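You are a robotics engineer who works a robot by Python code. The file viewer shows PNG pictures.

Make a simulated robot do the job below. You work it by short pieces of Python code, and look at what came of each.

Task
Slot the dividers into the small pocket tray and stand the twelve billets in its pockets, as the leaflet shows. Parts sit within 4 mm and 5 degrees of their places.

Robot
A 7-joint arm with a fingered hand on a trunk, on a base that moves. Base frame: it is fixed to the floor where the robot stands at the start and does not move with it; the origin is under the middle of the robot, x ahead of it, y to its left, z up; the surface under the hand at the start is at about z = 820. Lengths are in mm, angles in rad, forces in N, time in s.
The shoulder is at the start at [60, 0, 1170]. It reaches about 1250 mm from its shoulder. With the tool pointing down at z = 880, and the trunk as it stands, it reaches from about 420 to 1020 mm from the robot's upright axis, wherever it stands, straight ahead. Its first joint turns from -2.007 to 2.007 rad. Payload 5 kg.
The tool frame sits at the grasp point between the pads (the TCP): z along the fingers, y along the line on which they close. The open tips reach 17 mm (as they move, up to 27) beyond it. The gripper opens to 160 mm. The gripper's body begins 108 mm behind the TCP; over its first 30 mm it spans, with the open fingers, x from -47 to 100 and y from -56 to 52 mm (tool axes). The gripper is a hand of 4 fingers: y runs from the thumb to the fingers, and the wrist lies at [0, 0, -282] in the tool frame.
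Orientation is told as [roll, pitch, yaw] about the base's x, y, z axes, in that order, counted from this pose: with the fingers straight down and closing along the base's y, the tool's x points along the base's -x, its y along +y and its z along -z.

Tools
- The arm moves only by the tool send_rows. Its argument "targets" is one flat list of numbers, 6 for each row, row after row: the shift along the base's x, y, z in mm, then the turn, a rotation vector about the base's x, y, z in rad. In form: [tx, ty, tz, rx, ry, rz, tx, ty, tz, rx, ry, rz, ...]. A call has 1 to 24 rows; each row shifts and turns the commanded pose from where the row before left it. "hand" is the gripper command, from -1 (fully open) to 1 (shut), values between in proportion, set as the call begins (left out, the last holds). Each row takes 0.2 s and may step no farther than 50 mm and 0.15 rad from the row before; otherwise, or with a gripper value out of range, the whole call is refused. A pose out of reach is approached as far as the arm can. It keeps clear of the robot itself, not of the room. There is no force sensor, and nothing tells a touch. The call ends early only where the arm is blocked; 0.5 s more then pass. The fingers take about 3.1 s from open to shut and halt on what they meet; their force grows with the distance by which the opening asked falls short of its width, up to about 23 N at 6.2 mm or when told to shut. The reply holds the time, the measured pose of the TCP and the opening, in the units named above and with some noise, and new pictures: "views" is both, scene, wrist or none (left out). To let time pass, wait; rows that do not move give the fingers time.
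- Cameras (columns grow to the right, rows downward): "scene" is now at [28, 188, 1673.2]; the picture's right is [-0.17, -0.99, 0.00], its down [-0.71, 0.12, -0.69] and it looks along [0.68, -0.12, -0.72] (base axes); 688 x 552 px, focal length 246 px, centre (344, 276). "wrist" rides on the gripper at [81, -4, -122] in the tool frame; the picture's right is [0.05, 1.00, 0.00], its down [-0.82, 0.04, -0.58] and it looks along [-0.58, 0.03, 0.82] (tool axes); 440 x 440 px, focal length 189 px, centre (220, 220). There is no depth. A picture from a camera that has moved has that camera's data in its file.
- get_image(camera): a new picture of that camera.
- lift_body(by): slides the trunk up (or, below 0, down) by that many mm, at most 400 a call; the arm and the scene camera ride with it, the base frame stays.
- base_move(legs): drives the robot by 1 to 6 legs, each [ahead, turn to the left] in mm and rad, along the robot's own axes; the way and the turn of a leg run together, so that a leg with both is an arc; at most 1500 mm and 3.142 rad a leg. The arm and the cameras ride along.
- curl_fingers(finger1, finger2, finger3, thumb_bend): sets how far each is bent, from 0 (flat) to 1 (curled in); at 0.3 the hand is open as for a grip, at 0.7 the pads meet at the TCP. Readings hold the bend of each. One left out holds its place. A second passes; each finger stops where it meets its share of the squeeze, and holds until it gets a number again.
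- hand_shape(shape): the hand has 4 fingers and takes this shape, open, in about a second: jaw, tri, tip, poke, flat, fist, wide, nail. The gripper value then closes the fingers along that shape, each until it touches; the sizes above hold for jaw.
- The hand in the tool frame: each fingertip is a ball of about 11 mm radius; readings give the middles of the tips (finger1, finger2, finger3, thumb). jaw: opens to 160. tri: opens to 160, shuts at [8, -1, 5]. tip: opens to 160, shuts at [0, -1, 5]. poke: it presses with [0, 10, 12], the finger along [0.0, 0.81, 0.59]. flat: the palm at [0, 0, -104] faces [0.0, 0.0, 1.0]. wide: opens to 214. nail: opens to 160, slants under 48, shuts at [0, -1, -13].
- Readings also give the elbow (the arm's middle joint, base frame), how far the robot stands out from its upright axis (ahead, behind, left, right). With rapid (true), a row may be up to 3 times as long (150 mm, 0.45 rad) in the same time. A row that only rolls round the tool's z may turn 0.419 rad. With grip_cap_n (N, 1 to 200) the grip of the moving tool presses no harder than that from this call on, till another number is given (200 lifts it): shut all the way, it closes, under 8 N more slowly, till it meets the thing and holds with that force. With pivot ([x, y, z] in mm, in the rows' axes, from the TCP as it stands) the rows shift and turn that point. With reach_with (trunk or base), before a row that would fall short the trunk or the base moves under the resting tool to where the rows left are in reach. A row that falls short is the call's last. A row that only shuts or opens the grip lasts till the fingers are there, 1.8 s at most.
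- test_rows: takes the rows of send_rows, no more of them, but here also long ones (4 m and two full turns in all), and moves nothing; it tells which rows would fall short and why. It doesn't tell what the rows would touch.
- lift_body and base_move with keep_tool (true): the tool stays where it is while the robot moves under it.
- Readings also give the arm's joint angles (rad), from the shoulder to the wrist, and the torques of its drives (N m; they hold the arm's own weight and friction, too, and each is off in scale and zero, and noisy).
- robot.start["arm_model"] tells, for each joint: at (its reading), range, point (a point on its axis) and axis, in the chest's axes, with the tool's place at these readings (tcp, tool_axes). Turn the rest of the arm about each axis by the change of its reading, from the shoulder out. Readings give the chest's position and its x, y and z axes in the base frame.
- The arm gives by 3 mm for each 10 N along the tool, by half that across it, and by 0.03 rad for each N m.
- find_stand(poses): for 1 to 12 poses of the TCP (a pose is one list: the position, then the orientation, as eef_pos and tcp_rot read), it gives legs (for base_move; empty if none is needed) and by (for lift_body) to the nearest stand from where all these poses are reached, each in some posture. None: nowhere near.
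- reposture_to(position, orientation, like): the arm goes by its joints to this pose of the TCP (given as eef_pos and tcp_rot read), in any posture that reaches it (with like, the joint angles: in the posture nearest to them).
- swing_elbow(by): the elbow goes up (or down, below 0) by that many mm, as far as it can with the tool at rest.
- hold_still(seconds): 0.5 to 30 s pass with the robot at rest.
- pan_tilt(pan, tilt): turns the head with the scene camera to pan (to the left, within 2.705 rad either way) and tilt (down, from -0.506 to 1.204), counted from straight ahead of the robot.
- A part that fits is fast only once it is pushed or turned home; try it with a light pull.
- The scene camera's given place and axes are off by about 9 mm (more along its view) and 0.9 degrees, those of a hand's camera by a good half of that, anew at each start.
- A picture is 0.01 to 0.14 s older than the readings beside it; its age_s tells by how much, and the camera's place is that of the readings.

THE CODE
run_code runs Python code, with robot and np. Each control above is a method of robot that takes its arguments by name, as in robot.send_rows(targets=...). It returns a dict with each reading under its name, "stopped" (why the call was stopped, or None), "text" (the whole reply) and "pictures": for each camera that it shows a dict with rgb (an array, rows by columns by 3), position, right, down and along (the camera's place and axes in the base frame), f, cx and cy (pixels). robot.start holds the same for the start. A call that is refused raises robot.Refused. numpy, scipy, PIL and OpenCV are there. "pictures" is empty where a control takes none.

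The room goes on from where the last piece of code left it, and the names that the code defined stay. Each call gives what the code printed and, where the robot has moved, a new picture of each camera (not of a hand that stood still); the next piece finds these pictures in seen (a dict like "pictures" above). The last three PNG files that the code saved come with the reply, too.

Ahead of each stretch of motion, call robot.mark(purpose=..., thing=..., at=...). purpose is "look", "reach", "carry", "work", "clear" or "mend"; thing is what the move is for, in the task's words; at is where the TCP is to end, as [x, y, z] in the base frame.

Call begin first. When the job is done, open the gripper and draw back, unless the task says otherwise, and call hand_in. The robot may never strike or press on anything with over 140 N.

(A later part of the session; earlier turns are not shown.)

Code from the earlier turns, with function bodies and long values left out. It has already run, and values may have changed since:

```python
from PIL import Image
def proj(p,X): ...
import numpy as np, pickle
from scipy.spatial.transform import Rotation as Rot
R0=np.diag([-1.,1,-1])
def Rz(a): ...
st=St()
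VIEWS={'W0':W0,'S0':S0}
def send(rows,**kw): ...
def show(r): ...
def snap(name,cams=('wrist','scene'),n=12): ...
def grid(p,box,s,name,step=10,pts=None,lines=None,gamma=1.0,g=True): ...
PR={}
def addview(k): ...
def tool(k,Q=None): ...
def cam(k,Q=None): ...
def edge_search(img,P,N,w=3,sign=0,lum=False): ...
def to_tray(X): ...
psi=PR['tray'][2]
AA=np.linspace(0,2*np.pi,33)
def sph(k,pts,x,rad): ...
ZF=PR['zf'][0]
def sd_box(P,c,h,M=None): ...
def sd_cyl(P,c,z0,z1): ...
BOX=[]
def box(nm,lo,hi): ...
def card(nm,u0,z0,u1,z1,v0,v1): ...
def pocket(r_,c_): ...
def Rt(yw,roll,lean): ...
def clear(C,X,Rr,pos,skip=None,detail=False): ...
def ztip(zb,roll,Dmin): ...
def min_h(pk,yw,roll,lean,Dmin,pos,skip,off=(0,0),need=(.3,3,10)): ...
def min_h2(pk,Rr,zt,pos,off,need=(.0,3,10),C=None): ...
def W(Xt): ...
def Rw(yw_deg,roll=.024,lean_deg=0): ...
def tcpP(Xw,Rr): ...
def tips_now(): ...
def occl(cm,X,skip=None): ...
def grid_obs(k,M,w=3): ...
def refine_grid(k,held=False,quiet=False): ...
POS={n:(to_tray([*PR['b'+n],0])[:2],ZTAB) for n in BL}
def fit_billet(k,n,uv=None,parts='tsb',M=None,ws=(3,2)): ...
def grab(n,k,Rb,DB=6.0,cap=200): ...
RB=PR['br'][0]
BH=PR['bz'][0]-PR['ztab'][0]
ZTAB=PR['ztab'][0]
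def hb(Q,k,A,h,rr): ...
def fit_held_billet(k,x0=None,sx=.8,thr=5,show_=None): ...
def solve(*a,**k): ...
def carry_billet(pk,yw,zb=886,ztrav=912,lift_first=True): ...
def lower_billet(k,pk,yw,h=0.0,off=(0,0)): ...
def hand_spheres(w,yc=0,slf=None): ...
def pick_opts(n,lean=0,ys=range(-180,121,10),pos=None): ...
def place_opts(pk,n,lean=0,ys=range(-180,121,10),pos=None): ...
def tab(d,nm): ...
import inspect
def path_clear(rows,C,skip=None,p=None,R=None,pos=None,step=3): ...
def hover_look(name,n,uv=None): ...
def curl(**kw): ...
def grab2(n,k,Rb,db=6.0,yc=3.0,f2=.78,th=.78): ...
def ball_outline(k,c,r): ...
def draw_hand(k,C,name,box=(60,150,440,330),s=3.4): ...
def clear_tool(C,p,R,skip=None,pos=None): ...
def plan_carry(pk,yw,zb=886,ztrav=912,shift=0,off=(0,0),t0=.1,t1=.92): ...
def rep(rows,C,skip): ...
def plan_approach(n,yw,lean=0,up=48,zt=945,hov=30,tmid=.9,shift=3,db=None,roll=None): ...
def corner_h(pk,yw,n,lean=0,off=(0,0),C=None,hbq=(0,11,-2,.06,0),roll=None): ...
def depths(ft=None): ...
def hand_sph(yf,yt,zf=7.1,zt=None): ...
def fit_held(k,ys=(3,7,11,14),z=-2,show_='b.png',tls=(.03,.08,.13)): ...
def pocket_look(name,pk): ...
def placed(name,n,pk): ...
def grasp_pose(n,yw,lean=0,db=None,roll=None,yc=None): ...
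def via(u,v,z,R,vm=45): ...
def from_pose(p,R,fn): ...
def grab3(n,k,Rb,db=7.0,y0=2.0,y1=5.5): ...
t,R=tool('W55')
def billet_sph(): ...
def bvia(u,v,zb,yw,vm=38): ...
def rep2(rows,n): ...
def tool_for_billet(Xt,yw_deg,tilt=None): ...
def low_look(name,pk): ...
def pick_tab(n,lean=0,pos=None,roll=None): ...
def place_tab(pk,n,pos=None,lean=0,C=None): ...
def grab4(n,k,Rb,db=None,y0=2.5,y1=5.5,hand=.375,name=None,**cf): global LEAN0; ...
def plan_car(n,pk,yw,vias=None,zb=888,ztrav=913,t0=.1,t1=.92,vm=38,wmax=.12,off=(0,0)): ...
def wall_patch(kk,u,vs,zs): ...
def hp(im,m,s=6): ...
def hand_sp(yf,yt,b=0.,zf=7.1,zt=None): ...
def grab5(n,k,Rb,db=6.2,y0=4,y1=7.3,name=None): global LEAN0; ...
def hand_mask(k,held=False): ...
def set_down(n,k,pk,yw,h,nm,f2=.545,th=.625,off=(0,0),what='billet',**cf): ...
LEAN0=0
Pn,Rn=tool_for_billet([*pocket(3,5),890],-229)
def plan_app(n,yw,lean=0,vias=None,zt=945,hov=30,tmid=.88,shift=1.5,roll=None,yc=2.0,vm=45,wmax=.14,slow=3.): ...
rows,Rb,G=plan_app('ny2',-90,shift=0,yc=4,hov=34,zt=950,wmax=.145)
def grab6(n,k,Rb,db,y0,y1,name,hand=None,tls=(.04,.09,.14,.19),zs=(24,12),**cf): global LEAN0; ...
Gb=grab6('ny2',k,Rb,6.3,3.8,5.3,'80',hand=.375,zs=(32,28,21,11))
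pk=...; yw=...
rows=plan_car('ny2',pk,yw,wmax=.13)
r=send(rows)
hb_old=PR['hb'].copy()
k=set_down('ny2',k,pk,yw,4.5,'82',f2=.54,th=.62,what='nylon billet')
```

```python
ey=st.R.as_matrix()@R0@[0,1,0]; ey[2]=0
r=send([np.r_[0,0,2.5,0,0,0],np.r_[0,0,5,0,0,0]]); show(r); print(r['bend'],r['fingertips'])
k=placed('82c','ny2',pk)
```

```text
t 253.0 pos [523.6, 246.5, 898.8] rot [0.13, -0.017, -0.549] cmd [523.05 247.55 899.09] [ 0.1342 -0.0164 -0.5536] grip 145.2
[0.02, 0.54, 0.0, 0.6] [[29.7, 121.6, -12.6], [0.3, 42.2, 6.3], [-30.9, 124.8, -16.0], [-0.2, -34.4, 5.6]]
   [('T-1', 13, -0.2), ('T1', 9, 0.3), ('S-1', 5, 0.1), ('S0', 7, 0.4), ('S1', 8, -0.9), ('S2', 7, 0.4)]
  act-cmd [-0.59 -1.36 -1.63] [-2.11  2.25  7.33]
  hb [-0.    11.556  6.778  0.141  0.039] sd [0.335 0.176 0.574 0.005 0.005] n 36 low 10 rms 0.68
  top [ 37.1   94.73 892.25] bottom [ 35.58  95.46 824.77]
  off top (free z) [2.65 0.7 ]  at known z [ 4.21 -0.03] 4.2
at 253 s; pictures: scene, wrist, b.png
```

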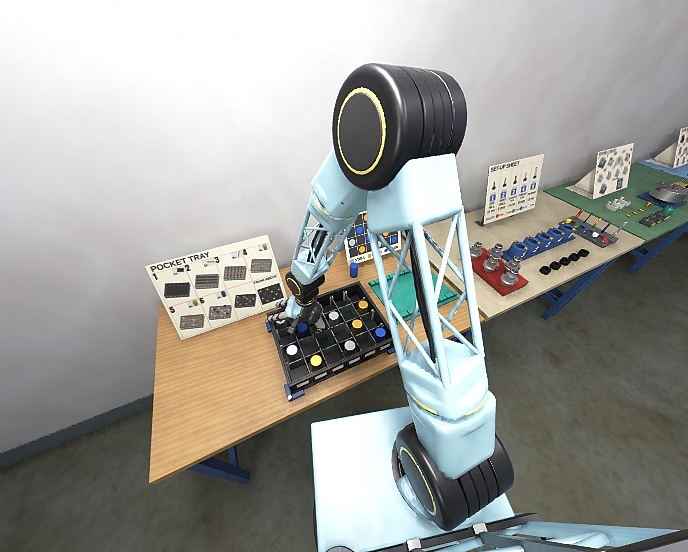

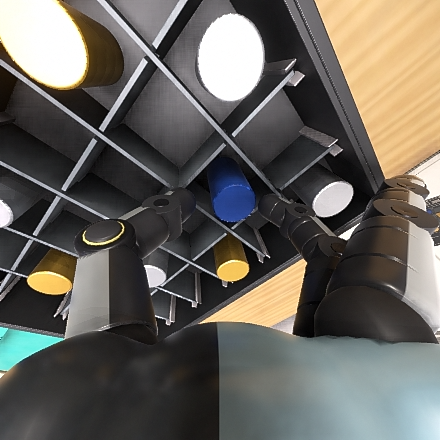

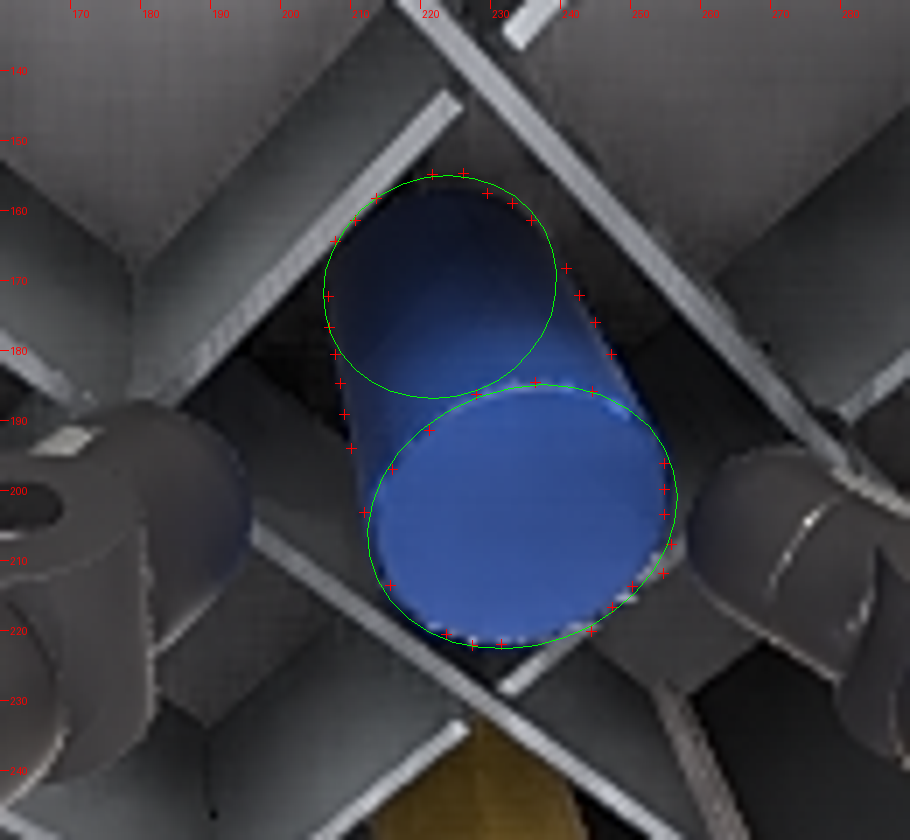

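```python
def ring(k,uv,z,r,A=None):
    A=AA if A is None else A; c=W([uv[0],uv[1],z]); return proj(cam(k),np.stack([c[0]+r*np.cos(A),c[1]+r*np.sin(A),np.full(len(A),z)],1))
def sides(k,uv,z0=ZF,z1=ZF+BH-1):
    cm=cam(k); c=W([uv[0],uv[1],0])[:2]; d=cm['position'][:2]-c; a0=np.arctan2(d[1],d[0]); b=np.arccos(min(1,RB/np.linalg.norm(d)))
    return [proj(cm,[[c[0]+RB*np.cos(a0+s*b),c[1]+RB*np.sin(a0+s*b),z] for z in(z0,z1)]) for s in(-1,1)]
ims=[]
for d in((0,0),(2,1.2),(3.8,.3)):
    uv=pocket(*pk)+d
    ims.append(grid(VIEWS['W82c'],(198,148,266,230),7,None,lines=[ring('W82c',uv,ZF+BH-1.2,RB),ring('W82c',uv,ZF+.8,RB)]+sides('W82c',uv),gamma=.6,g=False))
o=Image.new('RGB',(ims[0].width*3,ims[0].height))
for i,m in enumerate(ims): o.paste(m,(i*m.width,0))
o.save('a.png')
grid(VIEWS['W82c'],(198,148,266,230),11,'b.png',gamma=.55,g=False)
print([k_ for k_ in PR if not k_.startswith('v')])
```

```text
['he', 'sc', 'rack', 'zt', 'LL', 'LS', 'PL', 'mouth', 'rp', 'L0', 'L1', 'L2', 'S4', 'S3', 'S2', 'S1', 'S0', 'cardBR', 'gridBR', 'c53', 'c33', 'c42', 'c22', 'c13', 'c02', 'legN', 'ny1', 'ny4', 'combNR', 'combNR2', 'rackNL', 'rf', 'tipW2_0', 'tipW2_1', 'tipW2_2', 'tipW2_3', 'tipW0_0', 'tipW0_3', 'rackNR', 'combFR', 'tipW3_0', 'tipW3_1', 'tipW3_2', 'tipW3_3', 'tray', 'H', 'zf', 'zr', 'wr', 'zg', 'sg', 'gp', 'PS', 'DH', 'th', 'hd', 'T-1', 'T0', 'T1', 'bst1', 'bst2', 'bst3', 'bst4', 'bbr1', 'bbr2', 'bbr3', 'bbr4', 'bny1', 'bny2', 'bny3', 'bny4', 'br', 'bz', 'ztab', 'hb']
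at 253 s; pictures: a.png, b.png
```

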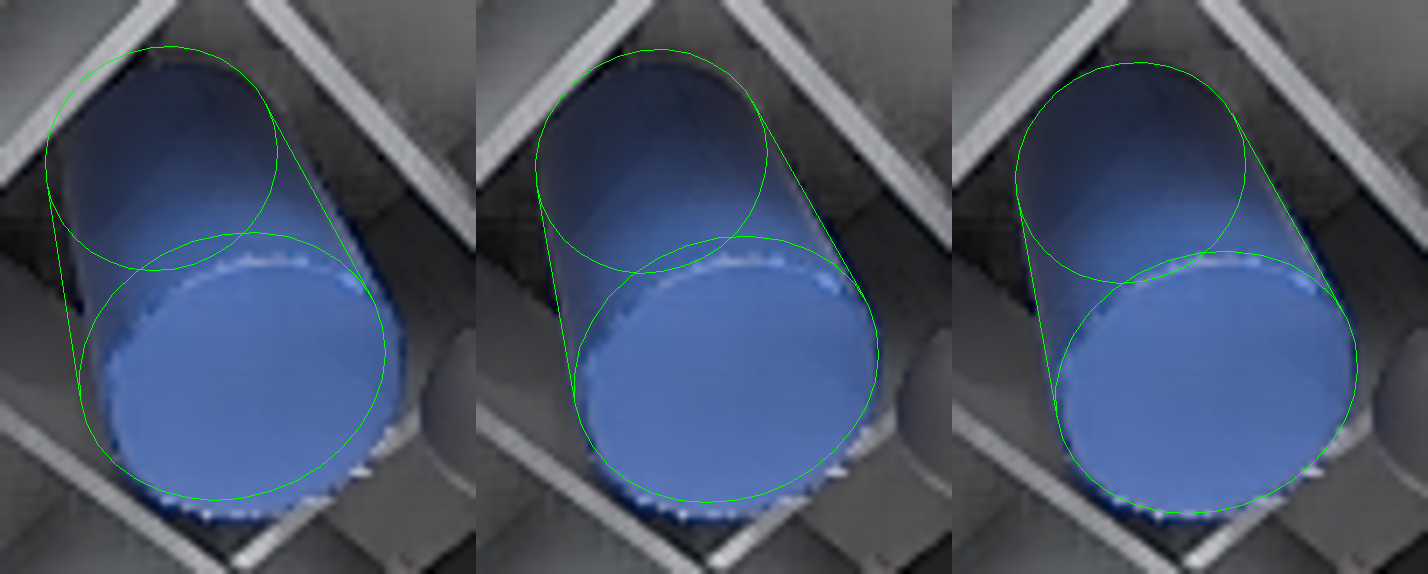

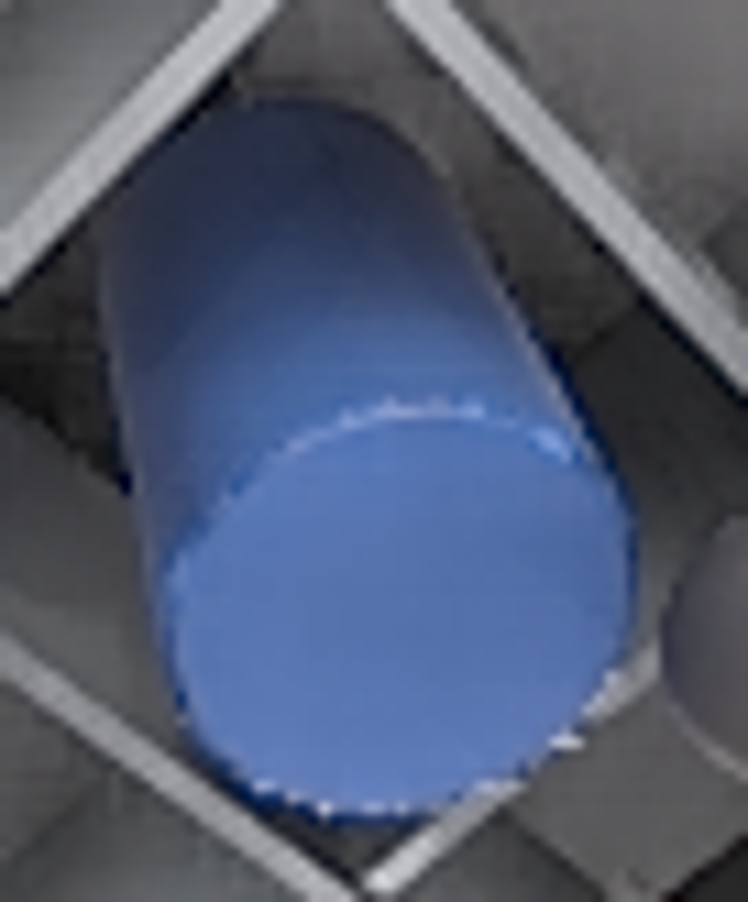

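```python
def fit_up(k,uv0,ch=1.0,w=2.0,zb=None,show_=None,use='fsnb',blue=False):
    """upright billet of known height: far top arc, sides, foot"""
    zb=ZF if zb is None else zb; cm=cam(k); img=np.asarray(VIEWS[k]['rgb'],float); uv=np.array(uv0,float); M=hand_mask(k)
    if blue: b=np.log(img[...,2]+8)-np.log(img[...,0]+8); img=np.stack([b*100]*3,-1)
    def pts(uv,it):
        c=W([uv[0],uv[1],0]); return np.stack([c[0]+it[:,2]*np.cos(it[:,0]),c[1]+it[:,2]*np.sin(it[:,0]),it[:,1]],1)
    for w_ in(w+1.5,w,w-.5):
        d=cm['position'][:2]-W([*uv,0])[:2]; a0=np.arctan2(d[1],d[0]); be=np.arccos(min(1,RB/np.linalg.norm(d))); it=[]
        if 'f' in use: it+=[(a0+np.pi+a,zb+BH-ch,RB,0) for a in np.linspace(-(np.pi-be)+.1,np.pi-be-.1,17)]
        if 's' in use and be>.3: it+=[(a0+s*be,zb+h,RB,1) for s in(-1,1) for h in np.linspace(25,60,6)]
        if 'b' in use and be>.3: it+=[(a0+a,zb+.5,RB-.3,0) for a in np.linspace(-be+.2,be-.2,7)]
        it=np.array(it); X=pts(uv,it); P=proj(cm,X); it2=it.copy(); it2[:,0]+=.02*(1-it[:,3]); it2[:,1]+=it[:,3]; T=proj(cm,pts(uv,it2))-P; T/=np.linalg.norm(T,axis=1)[:,None]; N=np.stack([-T[:,1],T[:,0]],1)
        ok=(P.min(1)>5)&(P.max(1)<435); i_=np.clip(P.astype(int),0,439); ok&=M[i_[:,1],i_[:,0]]==0
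        if zb>820: ok&=~occl(cm,X)
        it,P,N=it[ok],P[ok],N[ok]
        if len(it)<6: return None
        q,sn=edge_search(img,P,N,w_); ok=sn>6; it,q,N=it[ok],q[ok],N[ok]
        if len(it)<6: return None
        from scipy.optimize import least_squares
        s=least_squares(lambda x:((proj(cm,pts(x,it))-q)*N).sum(1),uv,loss='soft_l1',f_scale=.4); uv=s.x
    sd=np.sqrt(np.diag(np.linalg.inv(s.jac.T@s.jac+1e-6*np.eye(2))))*.5
    if show_: c=proj(cm,[W([*uv,zb+45])])[0].astype(int); grid(VIEWS[k],(c[0]-50,c[1]-50,c[0]+50,c[1]+50),8,show_,lines=[ring(k,uv,zb+BH-ch,RB),ring(k,uv,zb+.5,RB)]+sides(k,uv,zb,zb+BH),pts=q,gamma=.6,g=False)
    return uv,sd,len(it),float(np.sqrt((s.fun**2).mean()))
for bl in(False,True):
    o=fit_up('W82c',pocket(*pk)+[3.5,.5],blue=bl); print(o[0]-pocket(*pk),o[1:])
uvb=pocket(*pk)+np.array([3.8,.4])
PR['hb']=np.array([0,11.0,.6,.07,0]); Pn,Rn=tool_for_billet([*uvb,ZF],yw)
print(clear_tool(hand_sph(42,-20),Pn,Rn,'ny2'),clear_tool(hand_sph(42,-33),Pn,Rn,'ny2'))
t,R=tool('W82c'); dv=(Rn*Rot.from_matrix(R@R0).inv()).as_rotvec(); d=Pn-t; print(d,dv)
```

```text
Traceback (most recent call last):
  File "code141", line 25, in <module>
    o=fit_up('W82c',pocket(*pk)+[3.5,.5],blue=bl); print(o[0]-pocket(*pk),o[1:])
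                                                         ~^^^
TypeError: 'NoneType' object is not subscriptable
at 253 s; pictures: none, as the robot has not moved
```

```python
def occl2(cm,X,skip):
    o=to_tray(cm['position']); Xt=to_tray(X); hid=np.zeros(len(Xt),bool)
    for i,x in enumerate(Xt):
        d=o-x; d/=np.linalg.norm(d); Pp=x+np.arange(2,120,1.)[:,None]*d
        hid[i]=any(sd_box(Pp,c,h,M).min()<1.5 for nm,c,h,M in BOX if nm in('rim','div','guide')) or any(sd_cyl(Pp,c,z,z+BH).min()<2.5 for n,(c,z) in POS.items() if n!=skip)
    return hid
src=inspect.getsource(fit_up).replace("def fit_up(k,uv0,","def fit_up(k,n,uv0,").replace("occl(cm,X)","occl2(cm,X,n)")
exec(src)
for bl in(False,True):
    o=fit_up('W82c','ny2',pocket(*pk)+[3.5,.5],blue=bl,show_='b.png' if bl else 'a.png'); print(o[0]-pocket(*pk),o[1:])
uvb=pocket(*pk)+np.array([3.8,.4])
PR['hb']=np.array([0,11.0,.6,.07,0]); Pn,Rn=tool_for_billet([*uvb,ZF],yw)
print(clear_tool(hand_sph(42,-20),Pn,Rn,'ny2'),clear_tool(hand_sph(42,-33),Pn,Rn,'ny2'))
t,R=tool('W82c'); dv=(Rn*Rot.from_matrix(R@R0).inv()).as_rotvec(); d=Pn-t; print(d,dv)
```

```text
[3.96 0.29] (array([0.31, 0.17]), 26, 0.43264201082845494)
[4.32 0.17] (array([0.28, 0.27]), 18, 0.6450527873831025)
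[(2.6, 'div'), (10.0, 'rim'), (50.6, 'st4')] [(-1.6, 'div'), (10.0, 'rim'), (50.6, 'st4')]
[ 1.89  1.17 -7.89] [-0.04  0.05 -0.01]
at 253 s; pictures: a.png, b.png
```

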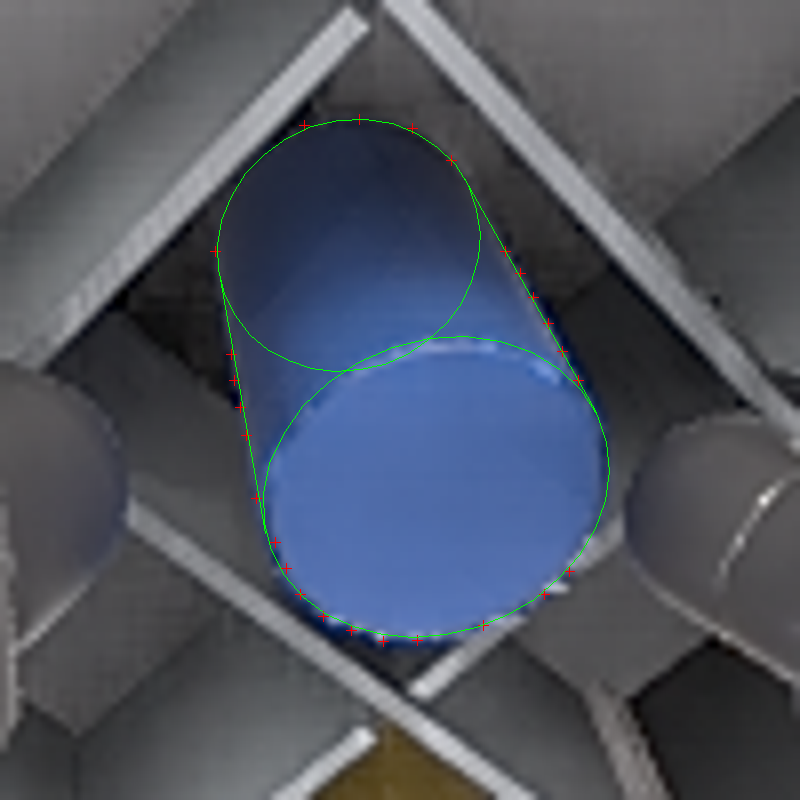

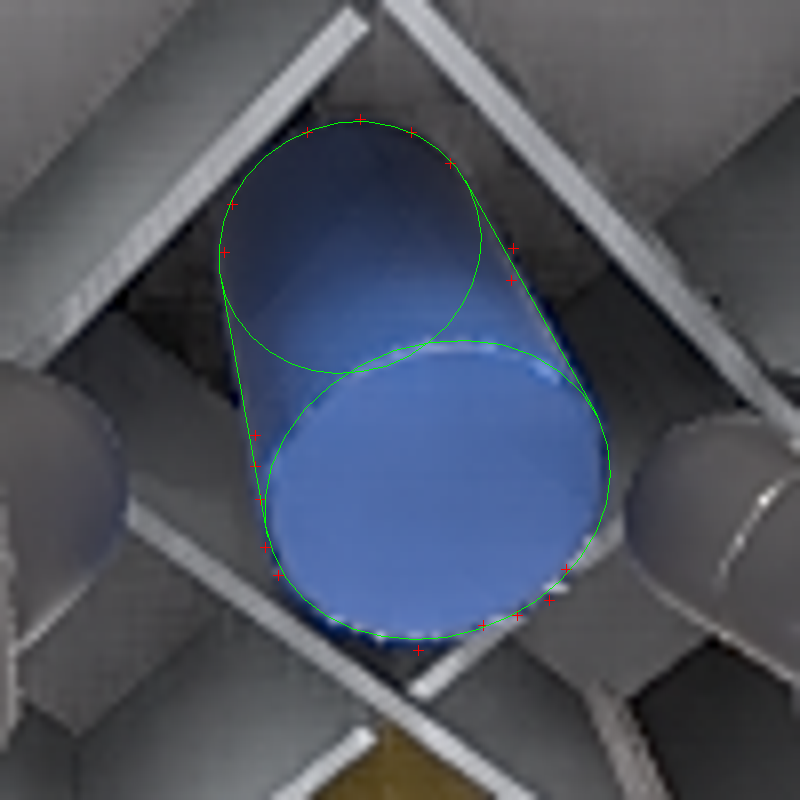

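```python
robot.mark(purpose='mend',thing='nylon billet',at=[float(x) for x in Pn-Rz(psi)@[3.9,.3,0]])
curl(finger2=.54,thumb_bend=.645)
rows=np.zeros((3,6)); rows[:2,:2]=d[:2]/2; rows[:2,3:]=dv/2; rows[:,2]=d[2]*np.array([.25,.4,.35])
r=send(rows,grip_cap_n=6); show(r); print(r['bend'],r['fingertips'],r['joint torques'])
snap('83',('wrist',)); addview('W83'); refine_grid('W83',True)
o=fit_up('W83','ny2',uvb,show_='a.png'); print(o[0]-pocket(*pk),o[1:]); t,R=tool('W83'); print('top in tool',R.T@(W([*o[0],ZF+BH])-t),'axis',R.T@[0,0,-1])
```

```text
t 254.0 pos [523.7, 246.6, 898.4] rot [0.132, -0.017, -0.549] cmd [523.05 247.55 899.09] [ 0.1342 -0.0164 -0.5536] grip 136.4
  bend [0.02, 0.54, 0.0, 0.64] [[29.7, 121.6, -12.6], [0.3, 42.2, 6.3], [-30.9, 124.8, -16.0], [0.7, -25.7, 3.9]]
t 255.0 pos [524.1, 249.3, 889.1] rot [0.073, -0.009, -0.564] cmd [524.93 248.71 891.2 ] [ 0.0729 -0.0013 -0.5601] grip 138.9
[0.01, 0.54, 0.0, 0.64] [[29.8, 126.3, -16.5], [0.3, 42.2, 6.3], [-30.9, 124.8, -16.0], [-0.2, -24.4, 4.0]] [0.5, -31.82, 0.1, -7.34, -0.05, -0.28, 0.26]
   [('T-1', 14, -0.2), ('T1', 8, 0.2), ('S-1', 4, -0.2), ('S0', 7, -0.1), ('S1', 9, 0.3), ('S2', 7, -0.2)]
  act-cmd [-1.31  0.64 -2.31] [-2.68 -5.64  0.9 ]
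[4.04 0.68] (array([0.24, 0.16]), 23, 0.44320723058287753)
top in tool [-1.55 10.1  -0.1 ] axis [ 0.01 -0.07  1.  ]
at 255 s; pictures: scene, wrist, a.png
```

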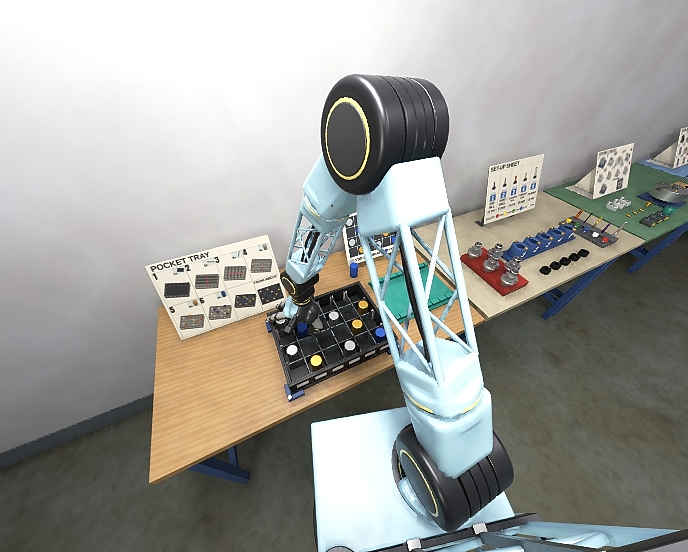

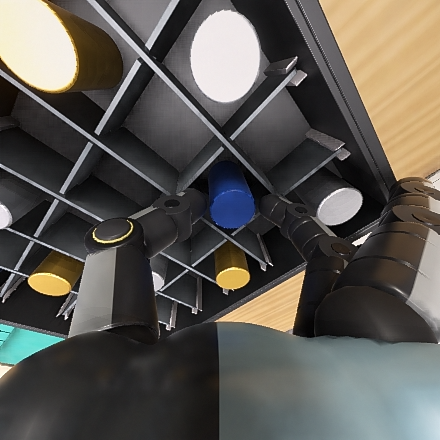

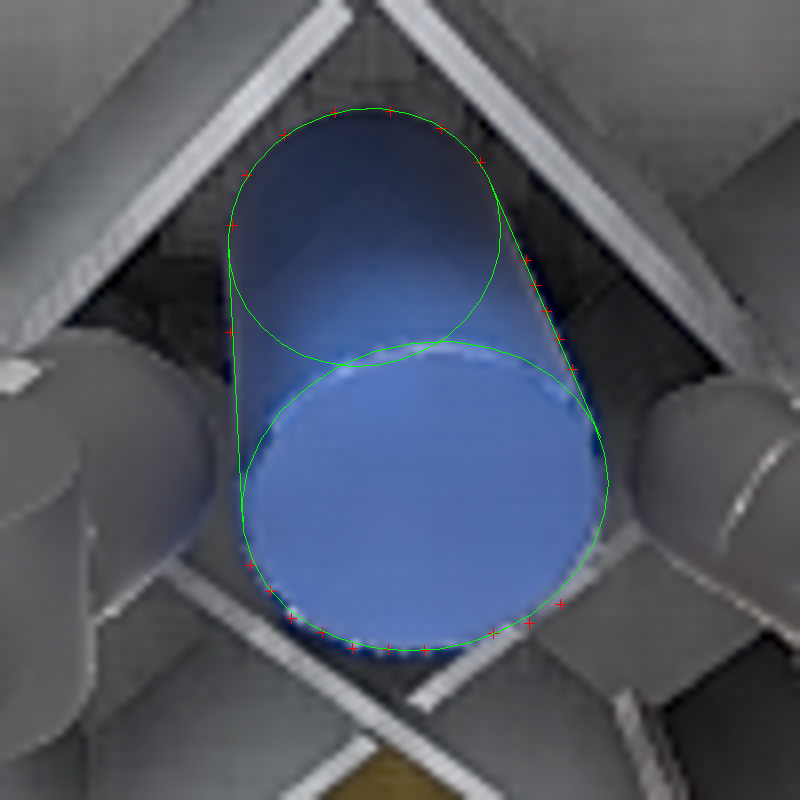

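```python
curl(finger2=.78,thumb_bend=.78)
snap('84',('wrist',)); addview('W84'); refine_grid('W84',True)
o=fit_up('W84','ny2',o[0],show_='a.png'); print(o[0]-pocket(*pk),o[1:])
LEAN0=.01; c=fit_held('W84',ys=(9,11,13,15),z=0,tls=(.07,.1,.13)); print(c[:,:2]-pocket(*pk),depths())
```

```text
t 256.2 pos [525.9, 247.6, 889.6] rot [0.075, -0.009, -0.564] cmd [524.93 248.71 891.2 ] [ 0.0729 -0.0013 -0.5601] grip 135.0
  bend [0.01, 0.57, 0.0, 0.65] [[29.8, 126.3, -16.5], [-0.3, 36.7, 6.1], [-30.9, 124.8, -16.0], [-0.2, -20.1, 2.1]]
   [('T-1', 13, -0.2), ('T1', 8, 0.3), ('S-1', 5, 0.1), ('S0', 7, 0.3), ('S1', 8, -0.8), ('S2', 7, 0.3)]
  act-cmd [-0.41 -0.5  -2.58] [-1.09 -6.08  0.87]
[ 4.41 -0.18] (array([0.39, 0.19]), 20, 0.7154811639142203)
  hb [ 1.495  9.959 -4.415  0.079 -0.004] sd [0.31  0.153 0.49  0.004 0.004] n 42 low 12 rms 0.7
  top [ 36.63  95.35 893.76] bottom [ 36.91  94.6  826.26]
[[2.18 1.33]
 [2.46 0.57]] ([8.4, 8.9], [27.5, 29.5])
at 256 s; pictures: scene, wrist, a.png, b.png
```

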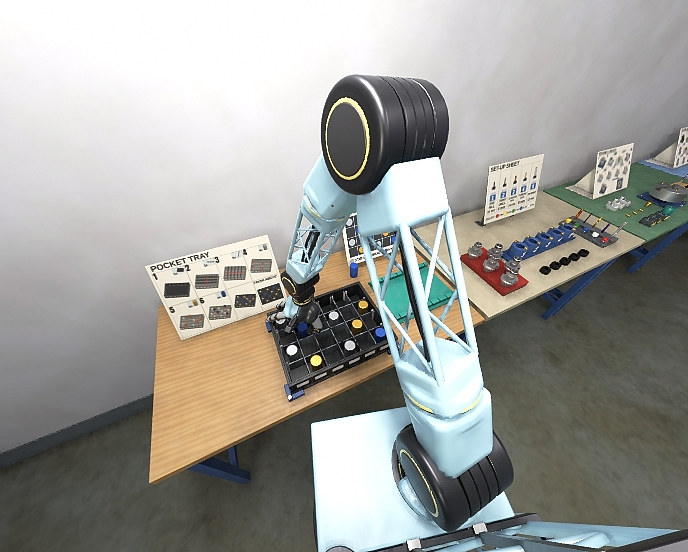

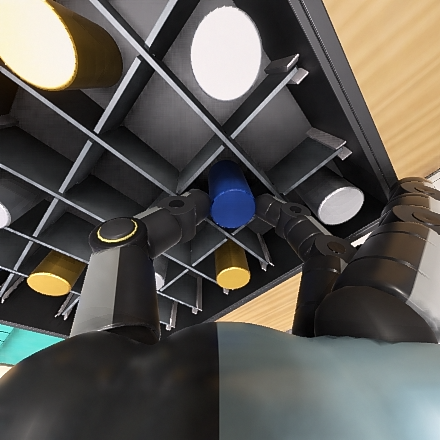

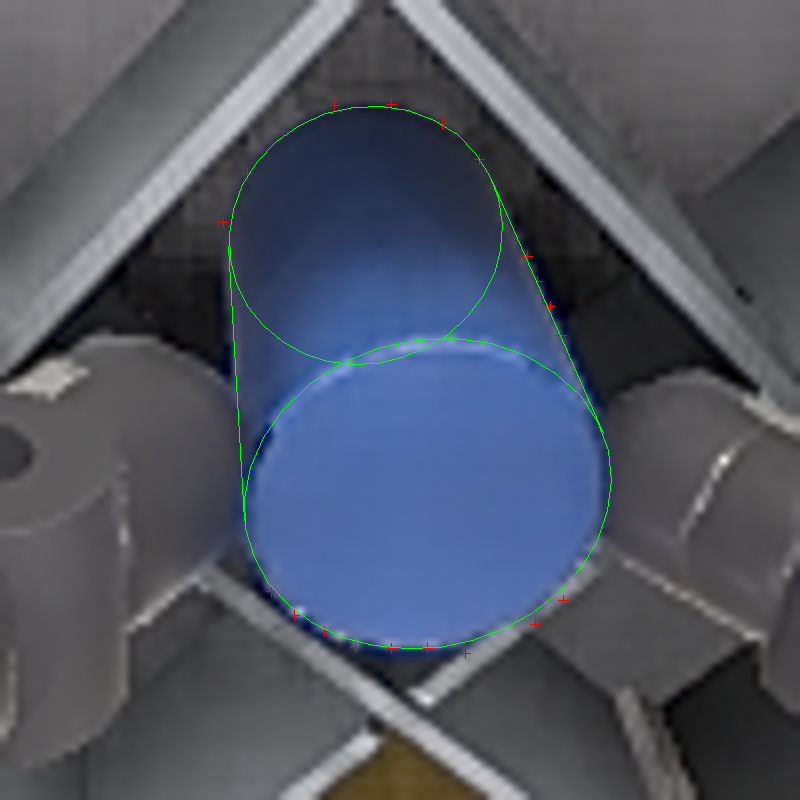

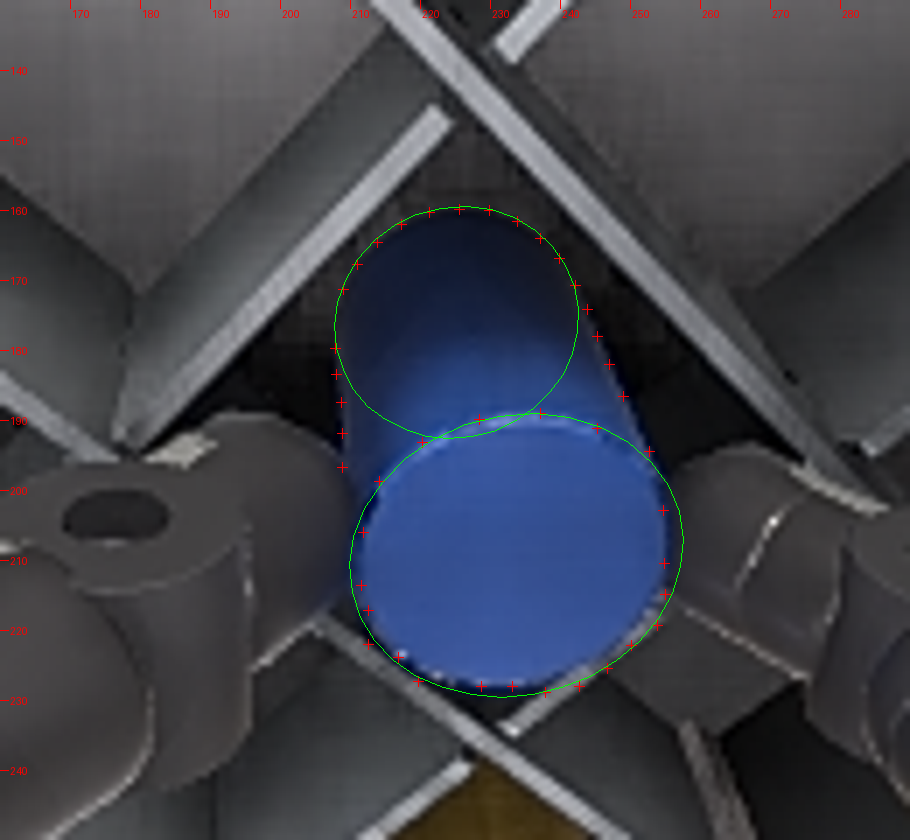

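```python
s_=Rz(psi)@[-4.1,-.3,0]
r=send([np.r_[0,0,2.6,0,0,0],np.r_[s_,0,0,0],np.r_[0,0,-2.4,0,0,0]]); show(r); print(r['fingertips'],r['joint torques'])
snap('85',('wrist',)); addview('W85'); refine_grid('W85',True)
o=fit_up('W85','ny2',pocket(*pk),show_='a.png'); print(o[0]-pocket(*pk),o[1:],tool('W85')[0]-tool('W84')[0])
```

```text
t 257.0 pos [521.2, 246.8, 889.3] rot [0.075, -0.009, -0.564] cmd [521.08 247.27 891.4 ] [ 0.0729 -0.0013 -0.5601] grip 135.0
[[29.8, 126.3, -16.5], [-0.3, 36.7, 6.1], [-30.9, 124.8, -16.0], [-0.2, -20.1, 2.1]] [-2.22, -30.19, 2.86, -8.5, 0.05, -0.34, 0.16]
   [('T-1', 15, -0.2), ('T1', 9, 0.2), ('S-1', 5, -0.0), ('S0', 7, 0.4), ('S1', 9, -0.7), ('S2', 7, 0.4)]
  act-cmd [-0.54 -0.37 -1.81] [-1.22 -5.63  1.39]
[ 0.87 -0.41] (array([0.27, 0.21]), 18, 0.5032193688787168) [-3.98 -1.31  0.97]
at 257 s; pictures: scene, wrist, a.png
```

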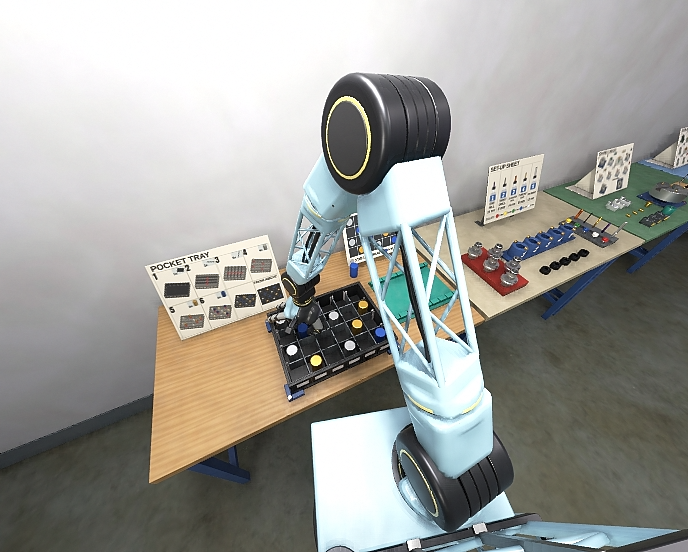

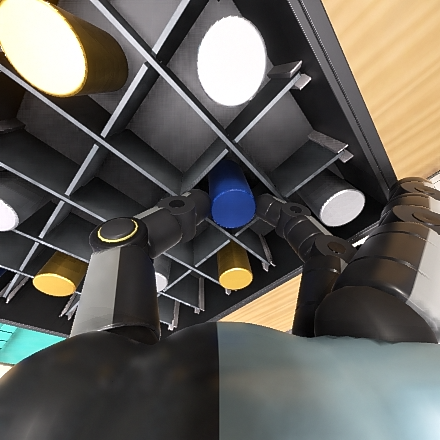

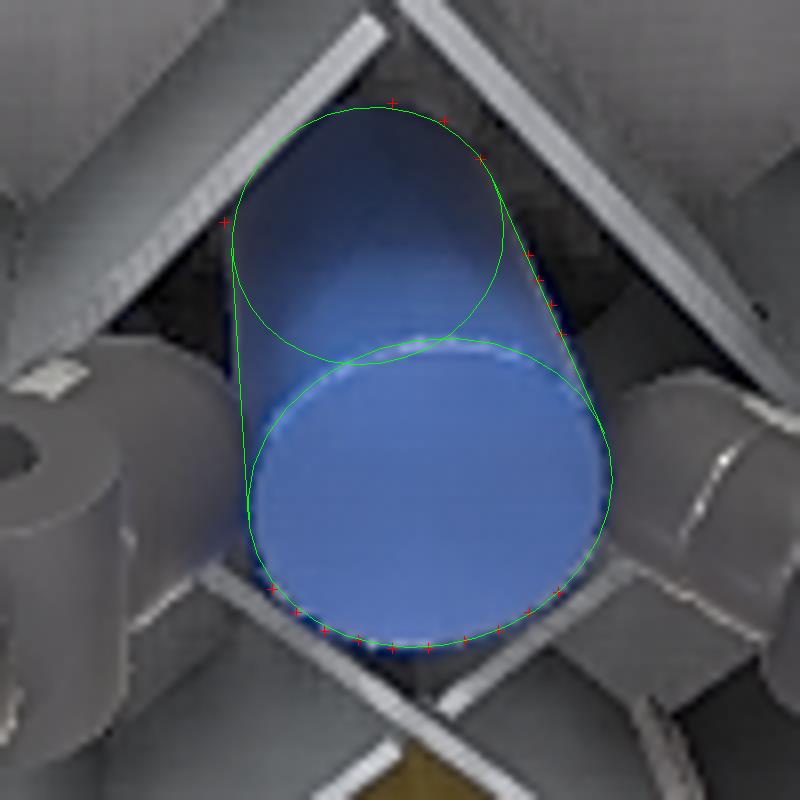

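```python
robot.mark(purpose='clear',thing='nylon billet',at=[float(st.p[0]),float(st.p[1]),float(st.p[2]+48)])
curl(finger2=.545,thumb_bend=.63)
def placed2(name,n,pk):
    snap(name,('wrist',)); k='W'+name; addview(k); refine_grid(k,True)
    best=None
    for d in((0,0),(2,0),(-2,0),(0,2),(0,-2)):
        o=fit_up(k,n,pocket(*pk)+d)
        if o is not None and (best is None or o[2]/(1+(o[3]/.5)**2)>best[2]/(1+(best[3]/.5)**2)): best=o
    o=fit_up(k,n,best[0],show_='a.png'); d=o[0]-pocket(*pk); print('  off',d,np.linalg.norm(d).round(1),o[1:]); POS[n]=(o[0].copy(),ZF); PR['b'+n]=W([*o[0],0])[:2]; return k
k=placed2('86','ny2',pk)
# re-measure the earlier ones the same way, in the pictures that show them
PK={'st2':(1,3),'st3':(2,0),'st4':(0,0),'st1':(3,3),'br3':(3,1),'br1':(0,2),'br2':(1,5),'br4':(2,4),'ny3':(3,5),'ny2':(1,1)}
first={'st2':41,'st3':48,'st4':53,'st1':58,'br3':62,'br1':66,'br2':70,'br4':74,'ny3':78,'ny2':86}
views=['W47','W48','W51','W52','W53','W56','W57','W58','W61','W62a','W62b','W65','W66a','W66b','W69','W70b','W73','W74a','W74b','W77','W78a','W78b','W81','W82a','W82c','W83','W86']
import re
def survey(views,names):
    for n in names:
        out=[]
        for kk in views:
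            num=int(re.findall(r'\d+',kk)[0])
            if num<first[n] or (num==first[n] and kk.endswith('a')): continue
            cm=cam(kk); X=W([*POS[n][0],ZF+BH]); dz=(X-cm['position'])@cm['along']
            if dz<60 or np.linalg.norm(X-cm['position'])>330: continue
            P=proj(cm,[X])[0]
            if P.min()<15 or P[0]>425 or P[1]>310: continue
            o=fit_up(kk,n,POS[n][0],ch=1.0 if n[0]=='n' else .6,use='fs')
            if o is not None and o[1].max()<.8 and o[2]>=10: out.append((kk,o[0]-pocket(*PK[n]),o[3]))
        if out:
            D=np.array([x[1] for x in out]); print(n,PK[n],'median',np.median(D,0).round(1),'n',len(D),' '.join('%s(%.1f,%.1f)'%(x[0][1:],*x[1]) for x in out))
survey(views,list(PK))
```

```text
t 258.6 pos [522.4, 247.5, 891.1] rot [0.073, -0.002, -0.564] cmd [521.08 247.27 891.4 ] [ 0.0729 -0.0013 -0.5601] grip 139.3
  bend [0.01, 0.54, 0.0, 0.63] [[29.8, 126.3, -16.5], [0.1, 42.4, 6.0], [-30.9, 124.8, -16.0], [-0.1, -24.3, 3.1]]
   [('T-1', 15, -0.2), ('T0', 4, 0.7), ('T1', 8, -0.0), ('S-1', 5, -0.3), ('S0', 7, -0.1), ('S1', 9, 0.4), ('S2', 7, -0.2)]
  act-cmd [ 0.17  0.91 -1.14] [ 0.08 -1.92  1.98]
  off [0.18 0.54] 0.6 (array([0.22, 0.16]), 22, 0.273967285298286)
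st2 (1, 3) median [0.7 0.6] n 13 51(0.5,-0.2) 52(-0.0,-1.1) 53(-0.2,-1.2) 56(2.2,0.7) 57(1.6,-0.1) 58(2.3,0.6) 65(0.3,0.6) 66a(0.7,0.5) 66b(0.7,0.6) 73(1.2,0.7) 74a(1.3,1.2) 74b(1.5,1.1) 77(0.6,1.3)
st3 (2, 0) median [ 0.5 -0.9] n 9 48(0.4,-1.6) 51(1.4,-1.4) 52(-0.3,-1.1) 53(0.1,-0.8) 81(1.3,-0.9) 82a(1.5,-0.9) 82c(1.6,-0.8) 83(0.2,-1.1) 86(0.5,-0.8)
st4 (0, 0) median [0.7 1.2] n 9 53(1.3,1.4) 65(0.5,1.6) 66a(0.7,1.5) 66b(0.4,1.5) 81(0.4,0.9) 82a(1.1,0.9) 82c(1.2,0.9) 83(0.7,1.1) 86(0.4,1.2)
st1 (3, 3) median [ 2.1 -0. ] n 8 58(2.0,-0.0) 61(2.2,-0.7) 62a(1.9,-0.9) 62b(2.4,-1.2) 73(2.2,0.1) 74a(1.7,0.5) 74b(1.5,0.4) 81(2.4,-0.0)
br3 (3, 1) median [ 1.  -0.1] n 6 62b(0.6,-0.3) 81(0.8,-0.2) 82a(1.1,-0.0) 82c(0.9,-0.2) 83(1.2,0.4) 86(1.1,0.4)
br1 (0, 2) median [1.9 1.3] n 6 66b(1.6,1.2) 81(1.8,1.6) 82a(2.4,0.9) 82c(2.0,1.0) 83(2.0,1.5) 86(1.7,1.7)
br2 (1, 5) median [ 0.2 -0.9] n 7 70b(1.7,-0.9) 73(0.2,-0.5) 74a(0.2,-0.9) 74b(0.4,-1.4) 77(-0.2,-0.4) 78a(-0.1,-1.1) 78b(0.5,-1.6)
br4 (2, 4) median [-0.2 -0.8] n 9 74b(-0.6,-0.4) 77(-1.0,-0.8) 78a(-1.3,-1.3) 78b(-1.3,-2.1) 81(-0.2,-0.8) 82a(0.0,-1.3) 82c(0.0,-1.1) 83(-0.0,-0.8) 86(-0.1,-0.3)
ny3 (3, 5) median [-1.8  1.5] n 1 78b(-1.8,1.5)
ny2 (1, 1) median [0.3 0.5] n 1 86(0.3,0.5)
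at 259 s; pictures: scene, wrist, a.png
```

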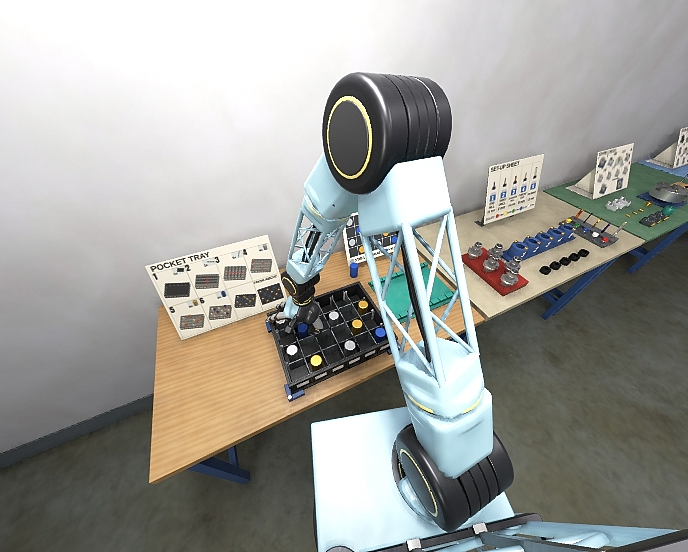

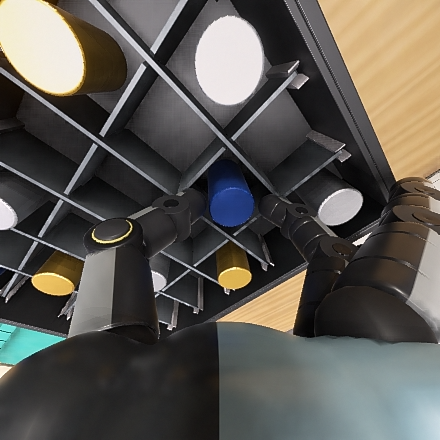

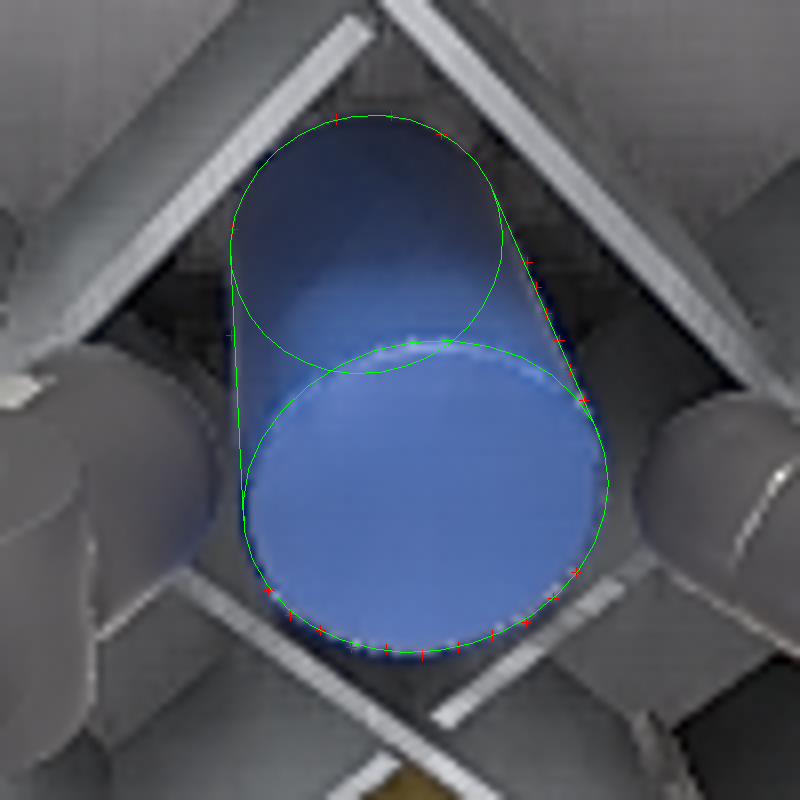

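```python
Cop=hand_sph(36,-37.5)
for ln in(0,-5,-10):
    for y_ in(-15,-10,-5,0,5):
        G,Rb=grasp_pose('ny1',y_,ln,roll=.055,yc=.5); print(ln,y_,clear_tool(Cop,G,Rb,'ny1'),clear_tool(Cop,G+[0,0,85],Rb,'ny1')[2])
sv=PR['hb'].copy(); PR['hb']=np.array([0,1,0,.055,0])
for y_ in(-48,48,42): print(y_,clear_tool(hand_sph(29,-30),*tool_for_billet([*pocket(2,2),ZF],y_),'ny1'),clear_tool(hand_sph(35,-35),*tool_for_billet([*pocket(2,2),ZF],y_),'ny1')[0])
PR['hb']=sv
```

```text
0 -15 [(15.1, 'plan'), (20.9, 'plan'), (25.9, 'plan')] (58.2, 'plan')
0 -10 [(17.7, 'plan'), (25.2, 'plan'), (26.9, 'plan')] (59.2, 'plan')
0 -5 [(18.6, 'plan'), (29.2, 'plan'), (28.2, 'plan')] (60.5, 'plan')
0 0 [(15.5, 'plan'), (32.9, 'plan'), (28.5, 'plan')] (60.8, 'plan')
0 5 [(12.4, 'plan'), (36.4, 'plan'), (25.5, 'plan')] (57.8, 'plan')
-5 -15 [(15.1, 'plan'), (29.3, 'plan'), (37.1, 'plan')] (69.4, 'plan')
-5 -10 [(17.7, 'plan'), (33.8, 'plan'), (38.4, 'plan')] (70.6, 'plan')
-5 -5 [(18.6, 'plan'), (38.1, 'plan'), (39.8, 'plan')] (72.0, 'plan')
-5 0 [(15.5, 'plan'), (42.0, 'plan'), (39.7, 'plan')] (72.0, 'plan')
-5 5 [(12.4, 'plan'), (45.7, 'plan'), (34.8, 'plan')] (67.0, 'plan')
-10 -15 [(15.1, 'plan'), (37.1, 'plan'), (46.4, 'plan')] (74.6, 'plan')
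-10 -10 [(17.7, 'plan'), (41.7, 'plan'), (49.5, 'plan')] (78.5, 'plan')
-10 -5 [(18.5, 'plan'), (46.0, 'plan'), (48.7, 'planleg')] (81.1, 'plan')
-10 0 [(15.5, 'plan'), (50.2, 'plan'), (44.0, 'plan')] (76.3, 'plan')
-10 5 [(12.4, 'plan'), (48.4, 'rim'), (39.1, 'plan')] (71.3, 'plan')
-48 [(2.2, 'div'), (20.4, 'ny2'), (37.6, 'st1')] (0.2, 'div')
48 [(2.2, 'div'), (8.3, 'rim'), (37.8, 'st2')] (0.2, 'div')
42 [(1.0, 'div'), (8.3, 'rim'), (38.1, 'st2')] (-0.7, 'div')
at 259 s; pictures: none, as the robot has not moved
```

```python
rows,Rb,G=plan_app('ny1',-7,shift=0,yc=1,roll=.055,hov=32)
o=path_clear(rows,hand_sph(43,-25),None); print([x[:3] for x in o[-4:]])
assert min(min(x[g][0] for g in range(3)) for x in o[3:])>12
robot.mark(purpose='reach',thing='nylon billet',at=[float(x) for x in G])
r=send(rows); show(r); print(r['bend'],r['fingertips'],r['joint angles'])
k=hover_look('87','ny1')
o=fit_up(k,'ny1',POS['ny1'][0],zb=ZTAB,show_='b.png'); print(o, POS['ny1'])
```

```text
16 rows; first [(2.7, 'div'), (4.4, 'ny2'), (8.2, 'ny2'), (18.2, 'ny2')]
  min [(14.9, 'ny1'), (38.3, 'plan'), (39.9, 'plan')] at [15, 15, 15]
[[(33.9, 'ny1'), (73.8, 'plan'), (69.4, 'plan')], [(27.7, 'ny1'), (55.4, 'plan'), (53.7, 'plan')], [(21.0, 'ny1'), (43.4, 'plan'), (44.3, 'plan')], [(14.6, 'ny1'), (38.3, 'plan'), (39.9, 'plan')]]
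t 262.8 pos [826.6, 6.4, 916.6] rot [0.052, -0.002, 0.16] cmd [826.82   6.4  917.85] [0.055  0.     0.1628] grip 139.5
[0.03, 0.54, 0.0, 0.63] [[30.2, 123.1, -14.2], [0.1, 42.4, 6.0], [-30.9, 124.8, -16.0], [-0.7, -27.8, 4.4]] [0.302, 0.881, 0.456, 1.475, -0.384, 0.881, -1.477]
ny1 [826.38   8.46] n 34 rms 0.43
  moved [-0.23  0.77] tray [ 252.76 -227.12] act-cmd [-0.1  -0.53 -0.78]
(array([ 253.14, -227.04]), array([0.24, 0.14]), 29, 0.3079866649487236) (array([ 252.76, -227.12]), np.float64(818.6683457513493))
at 263 s; pictures: scene, wrist, a.png, b.png
```

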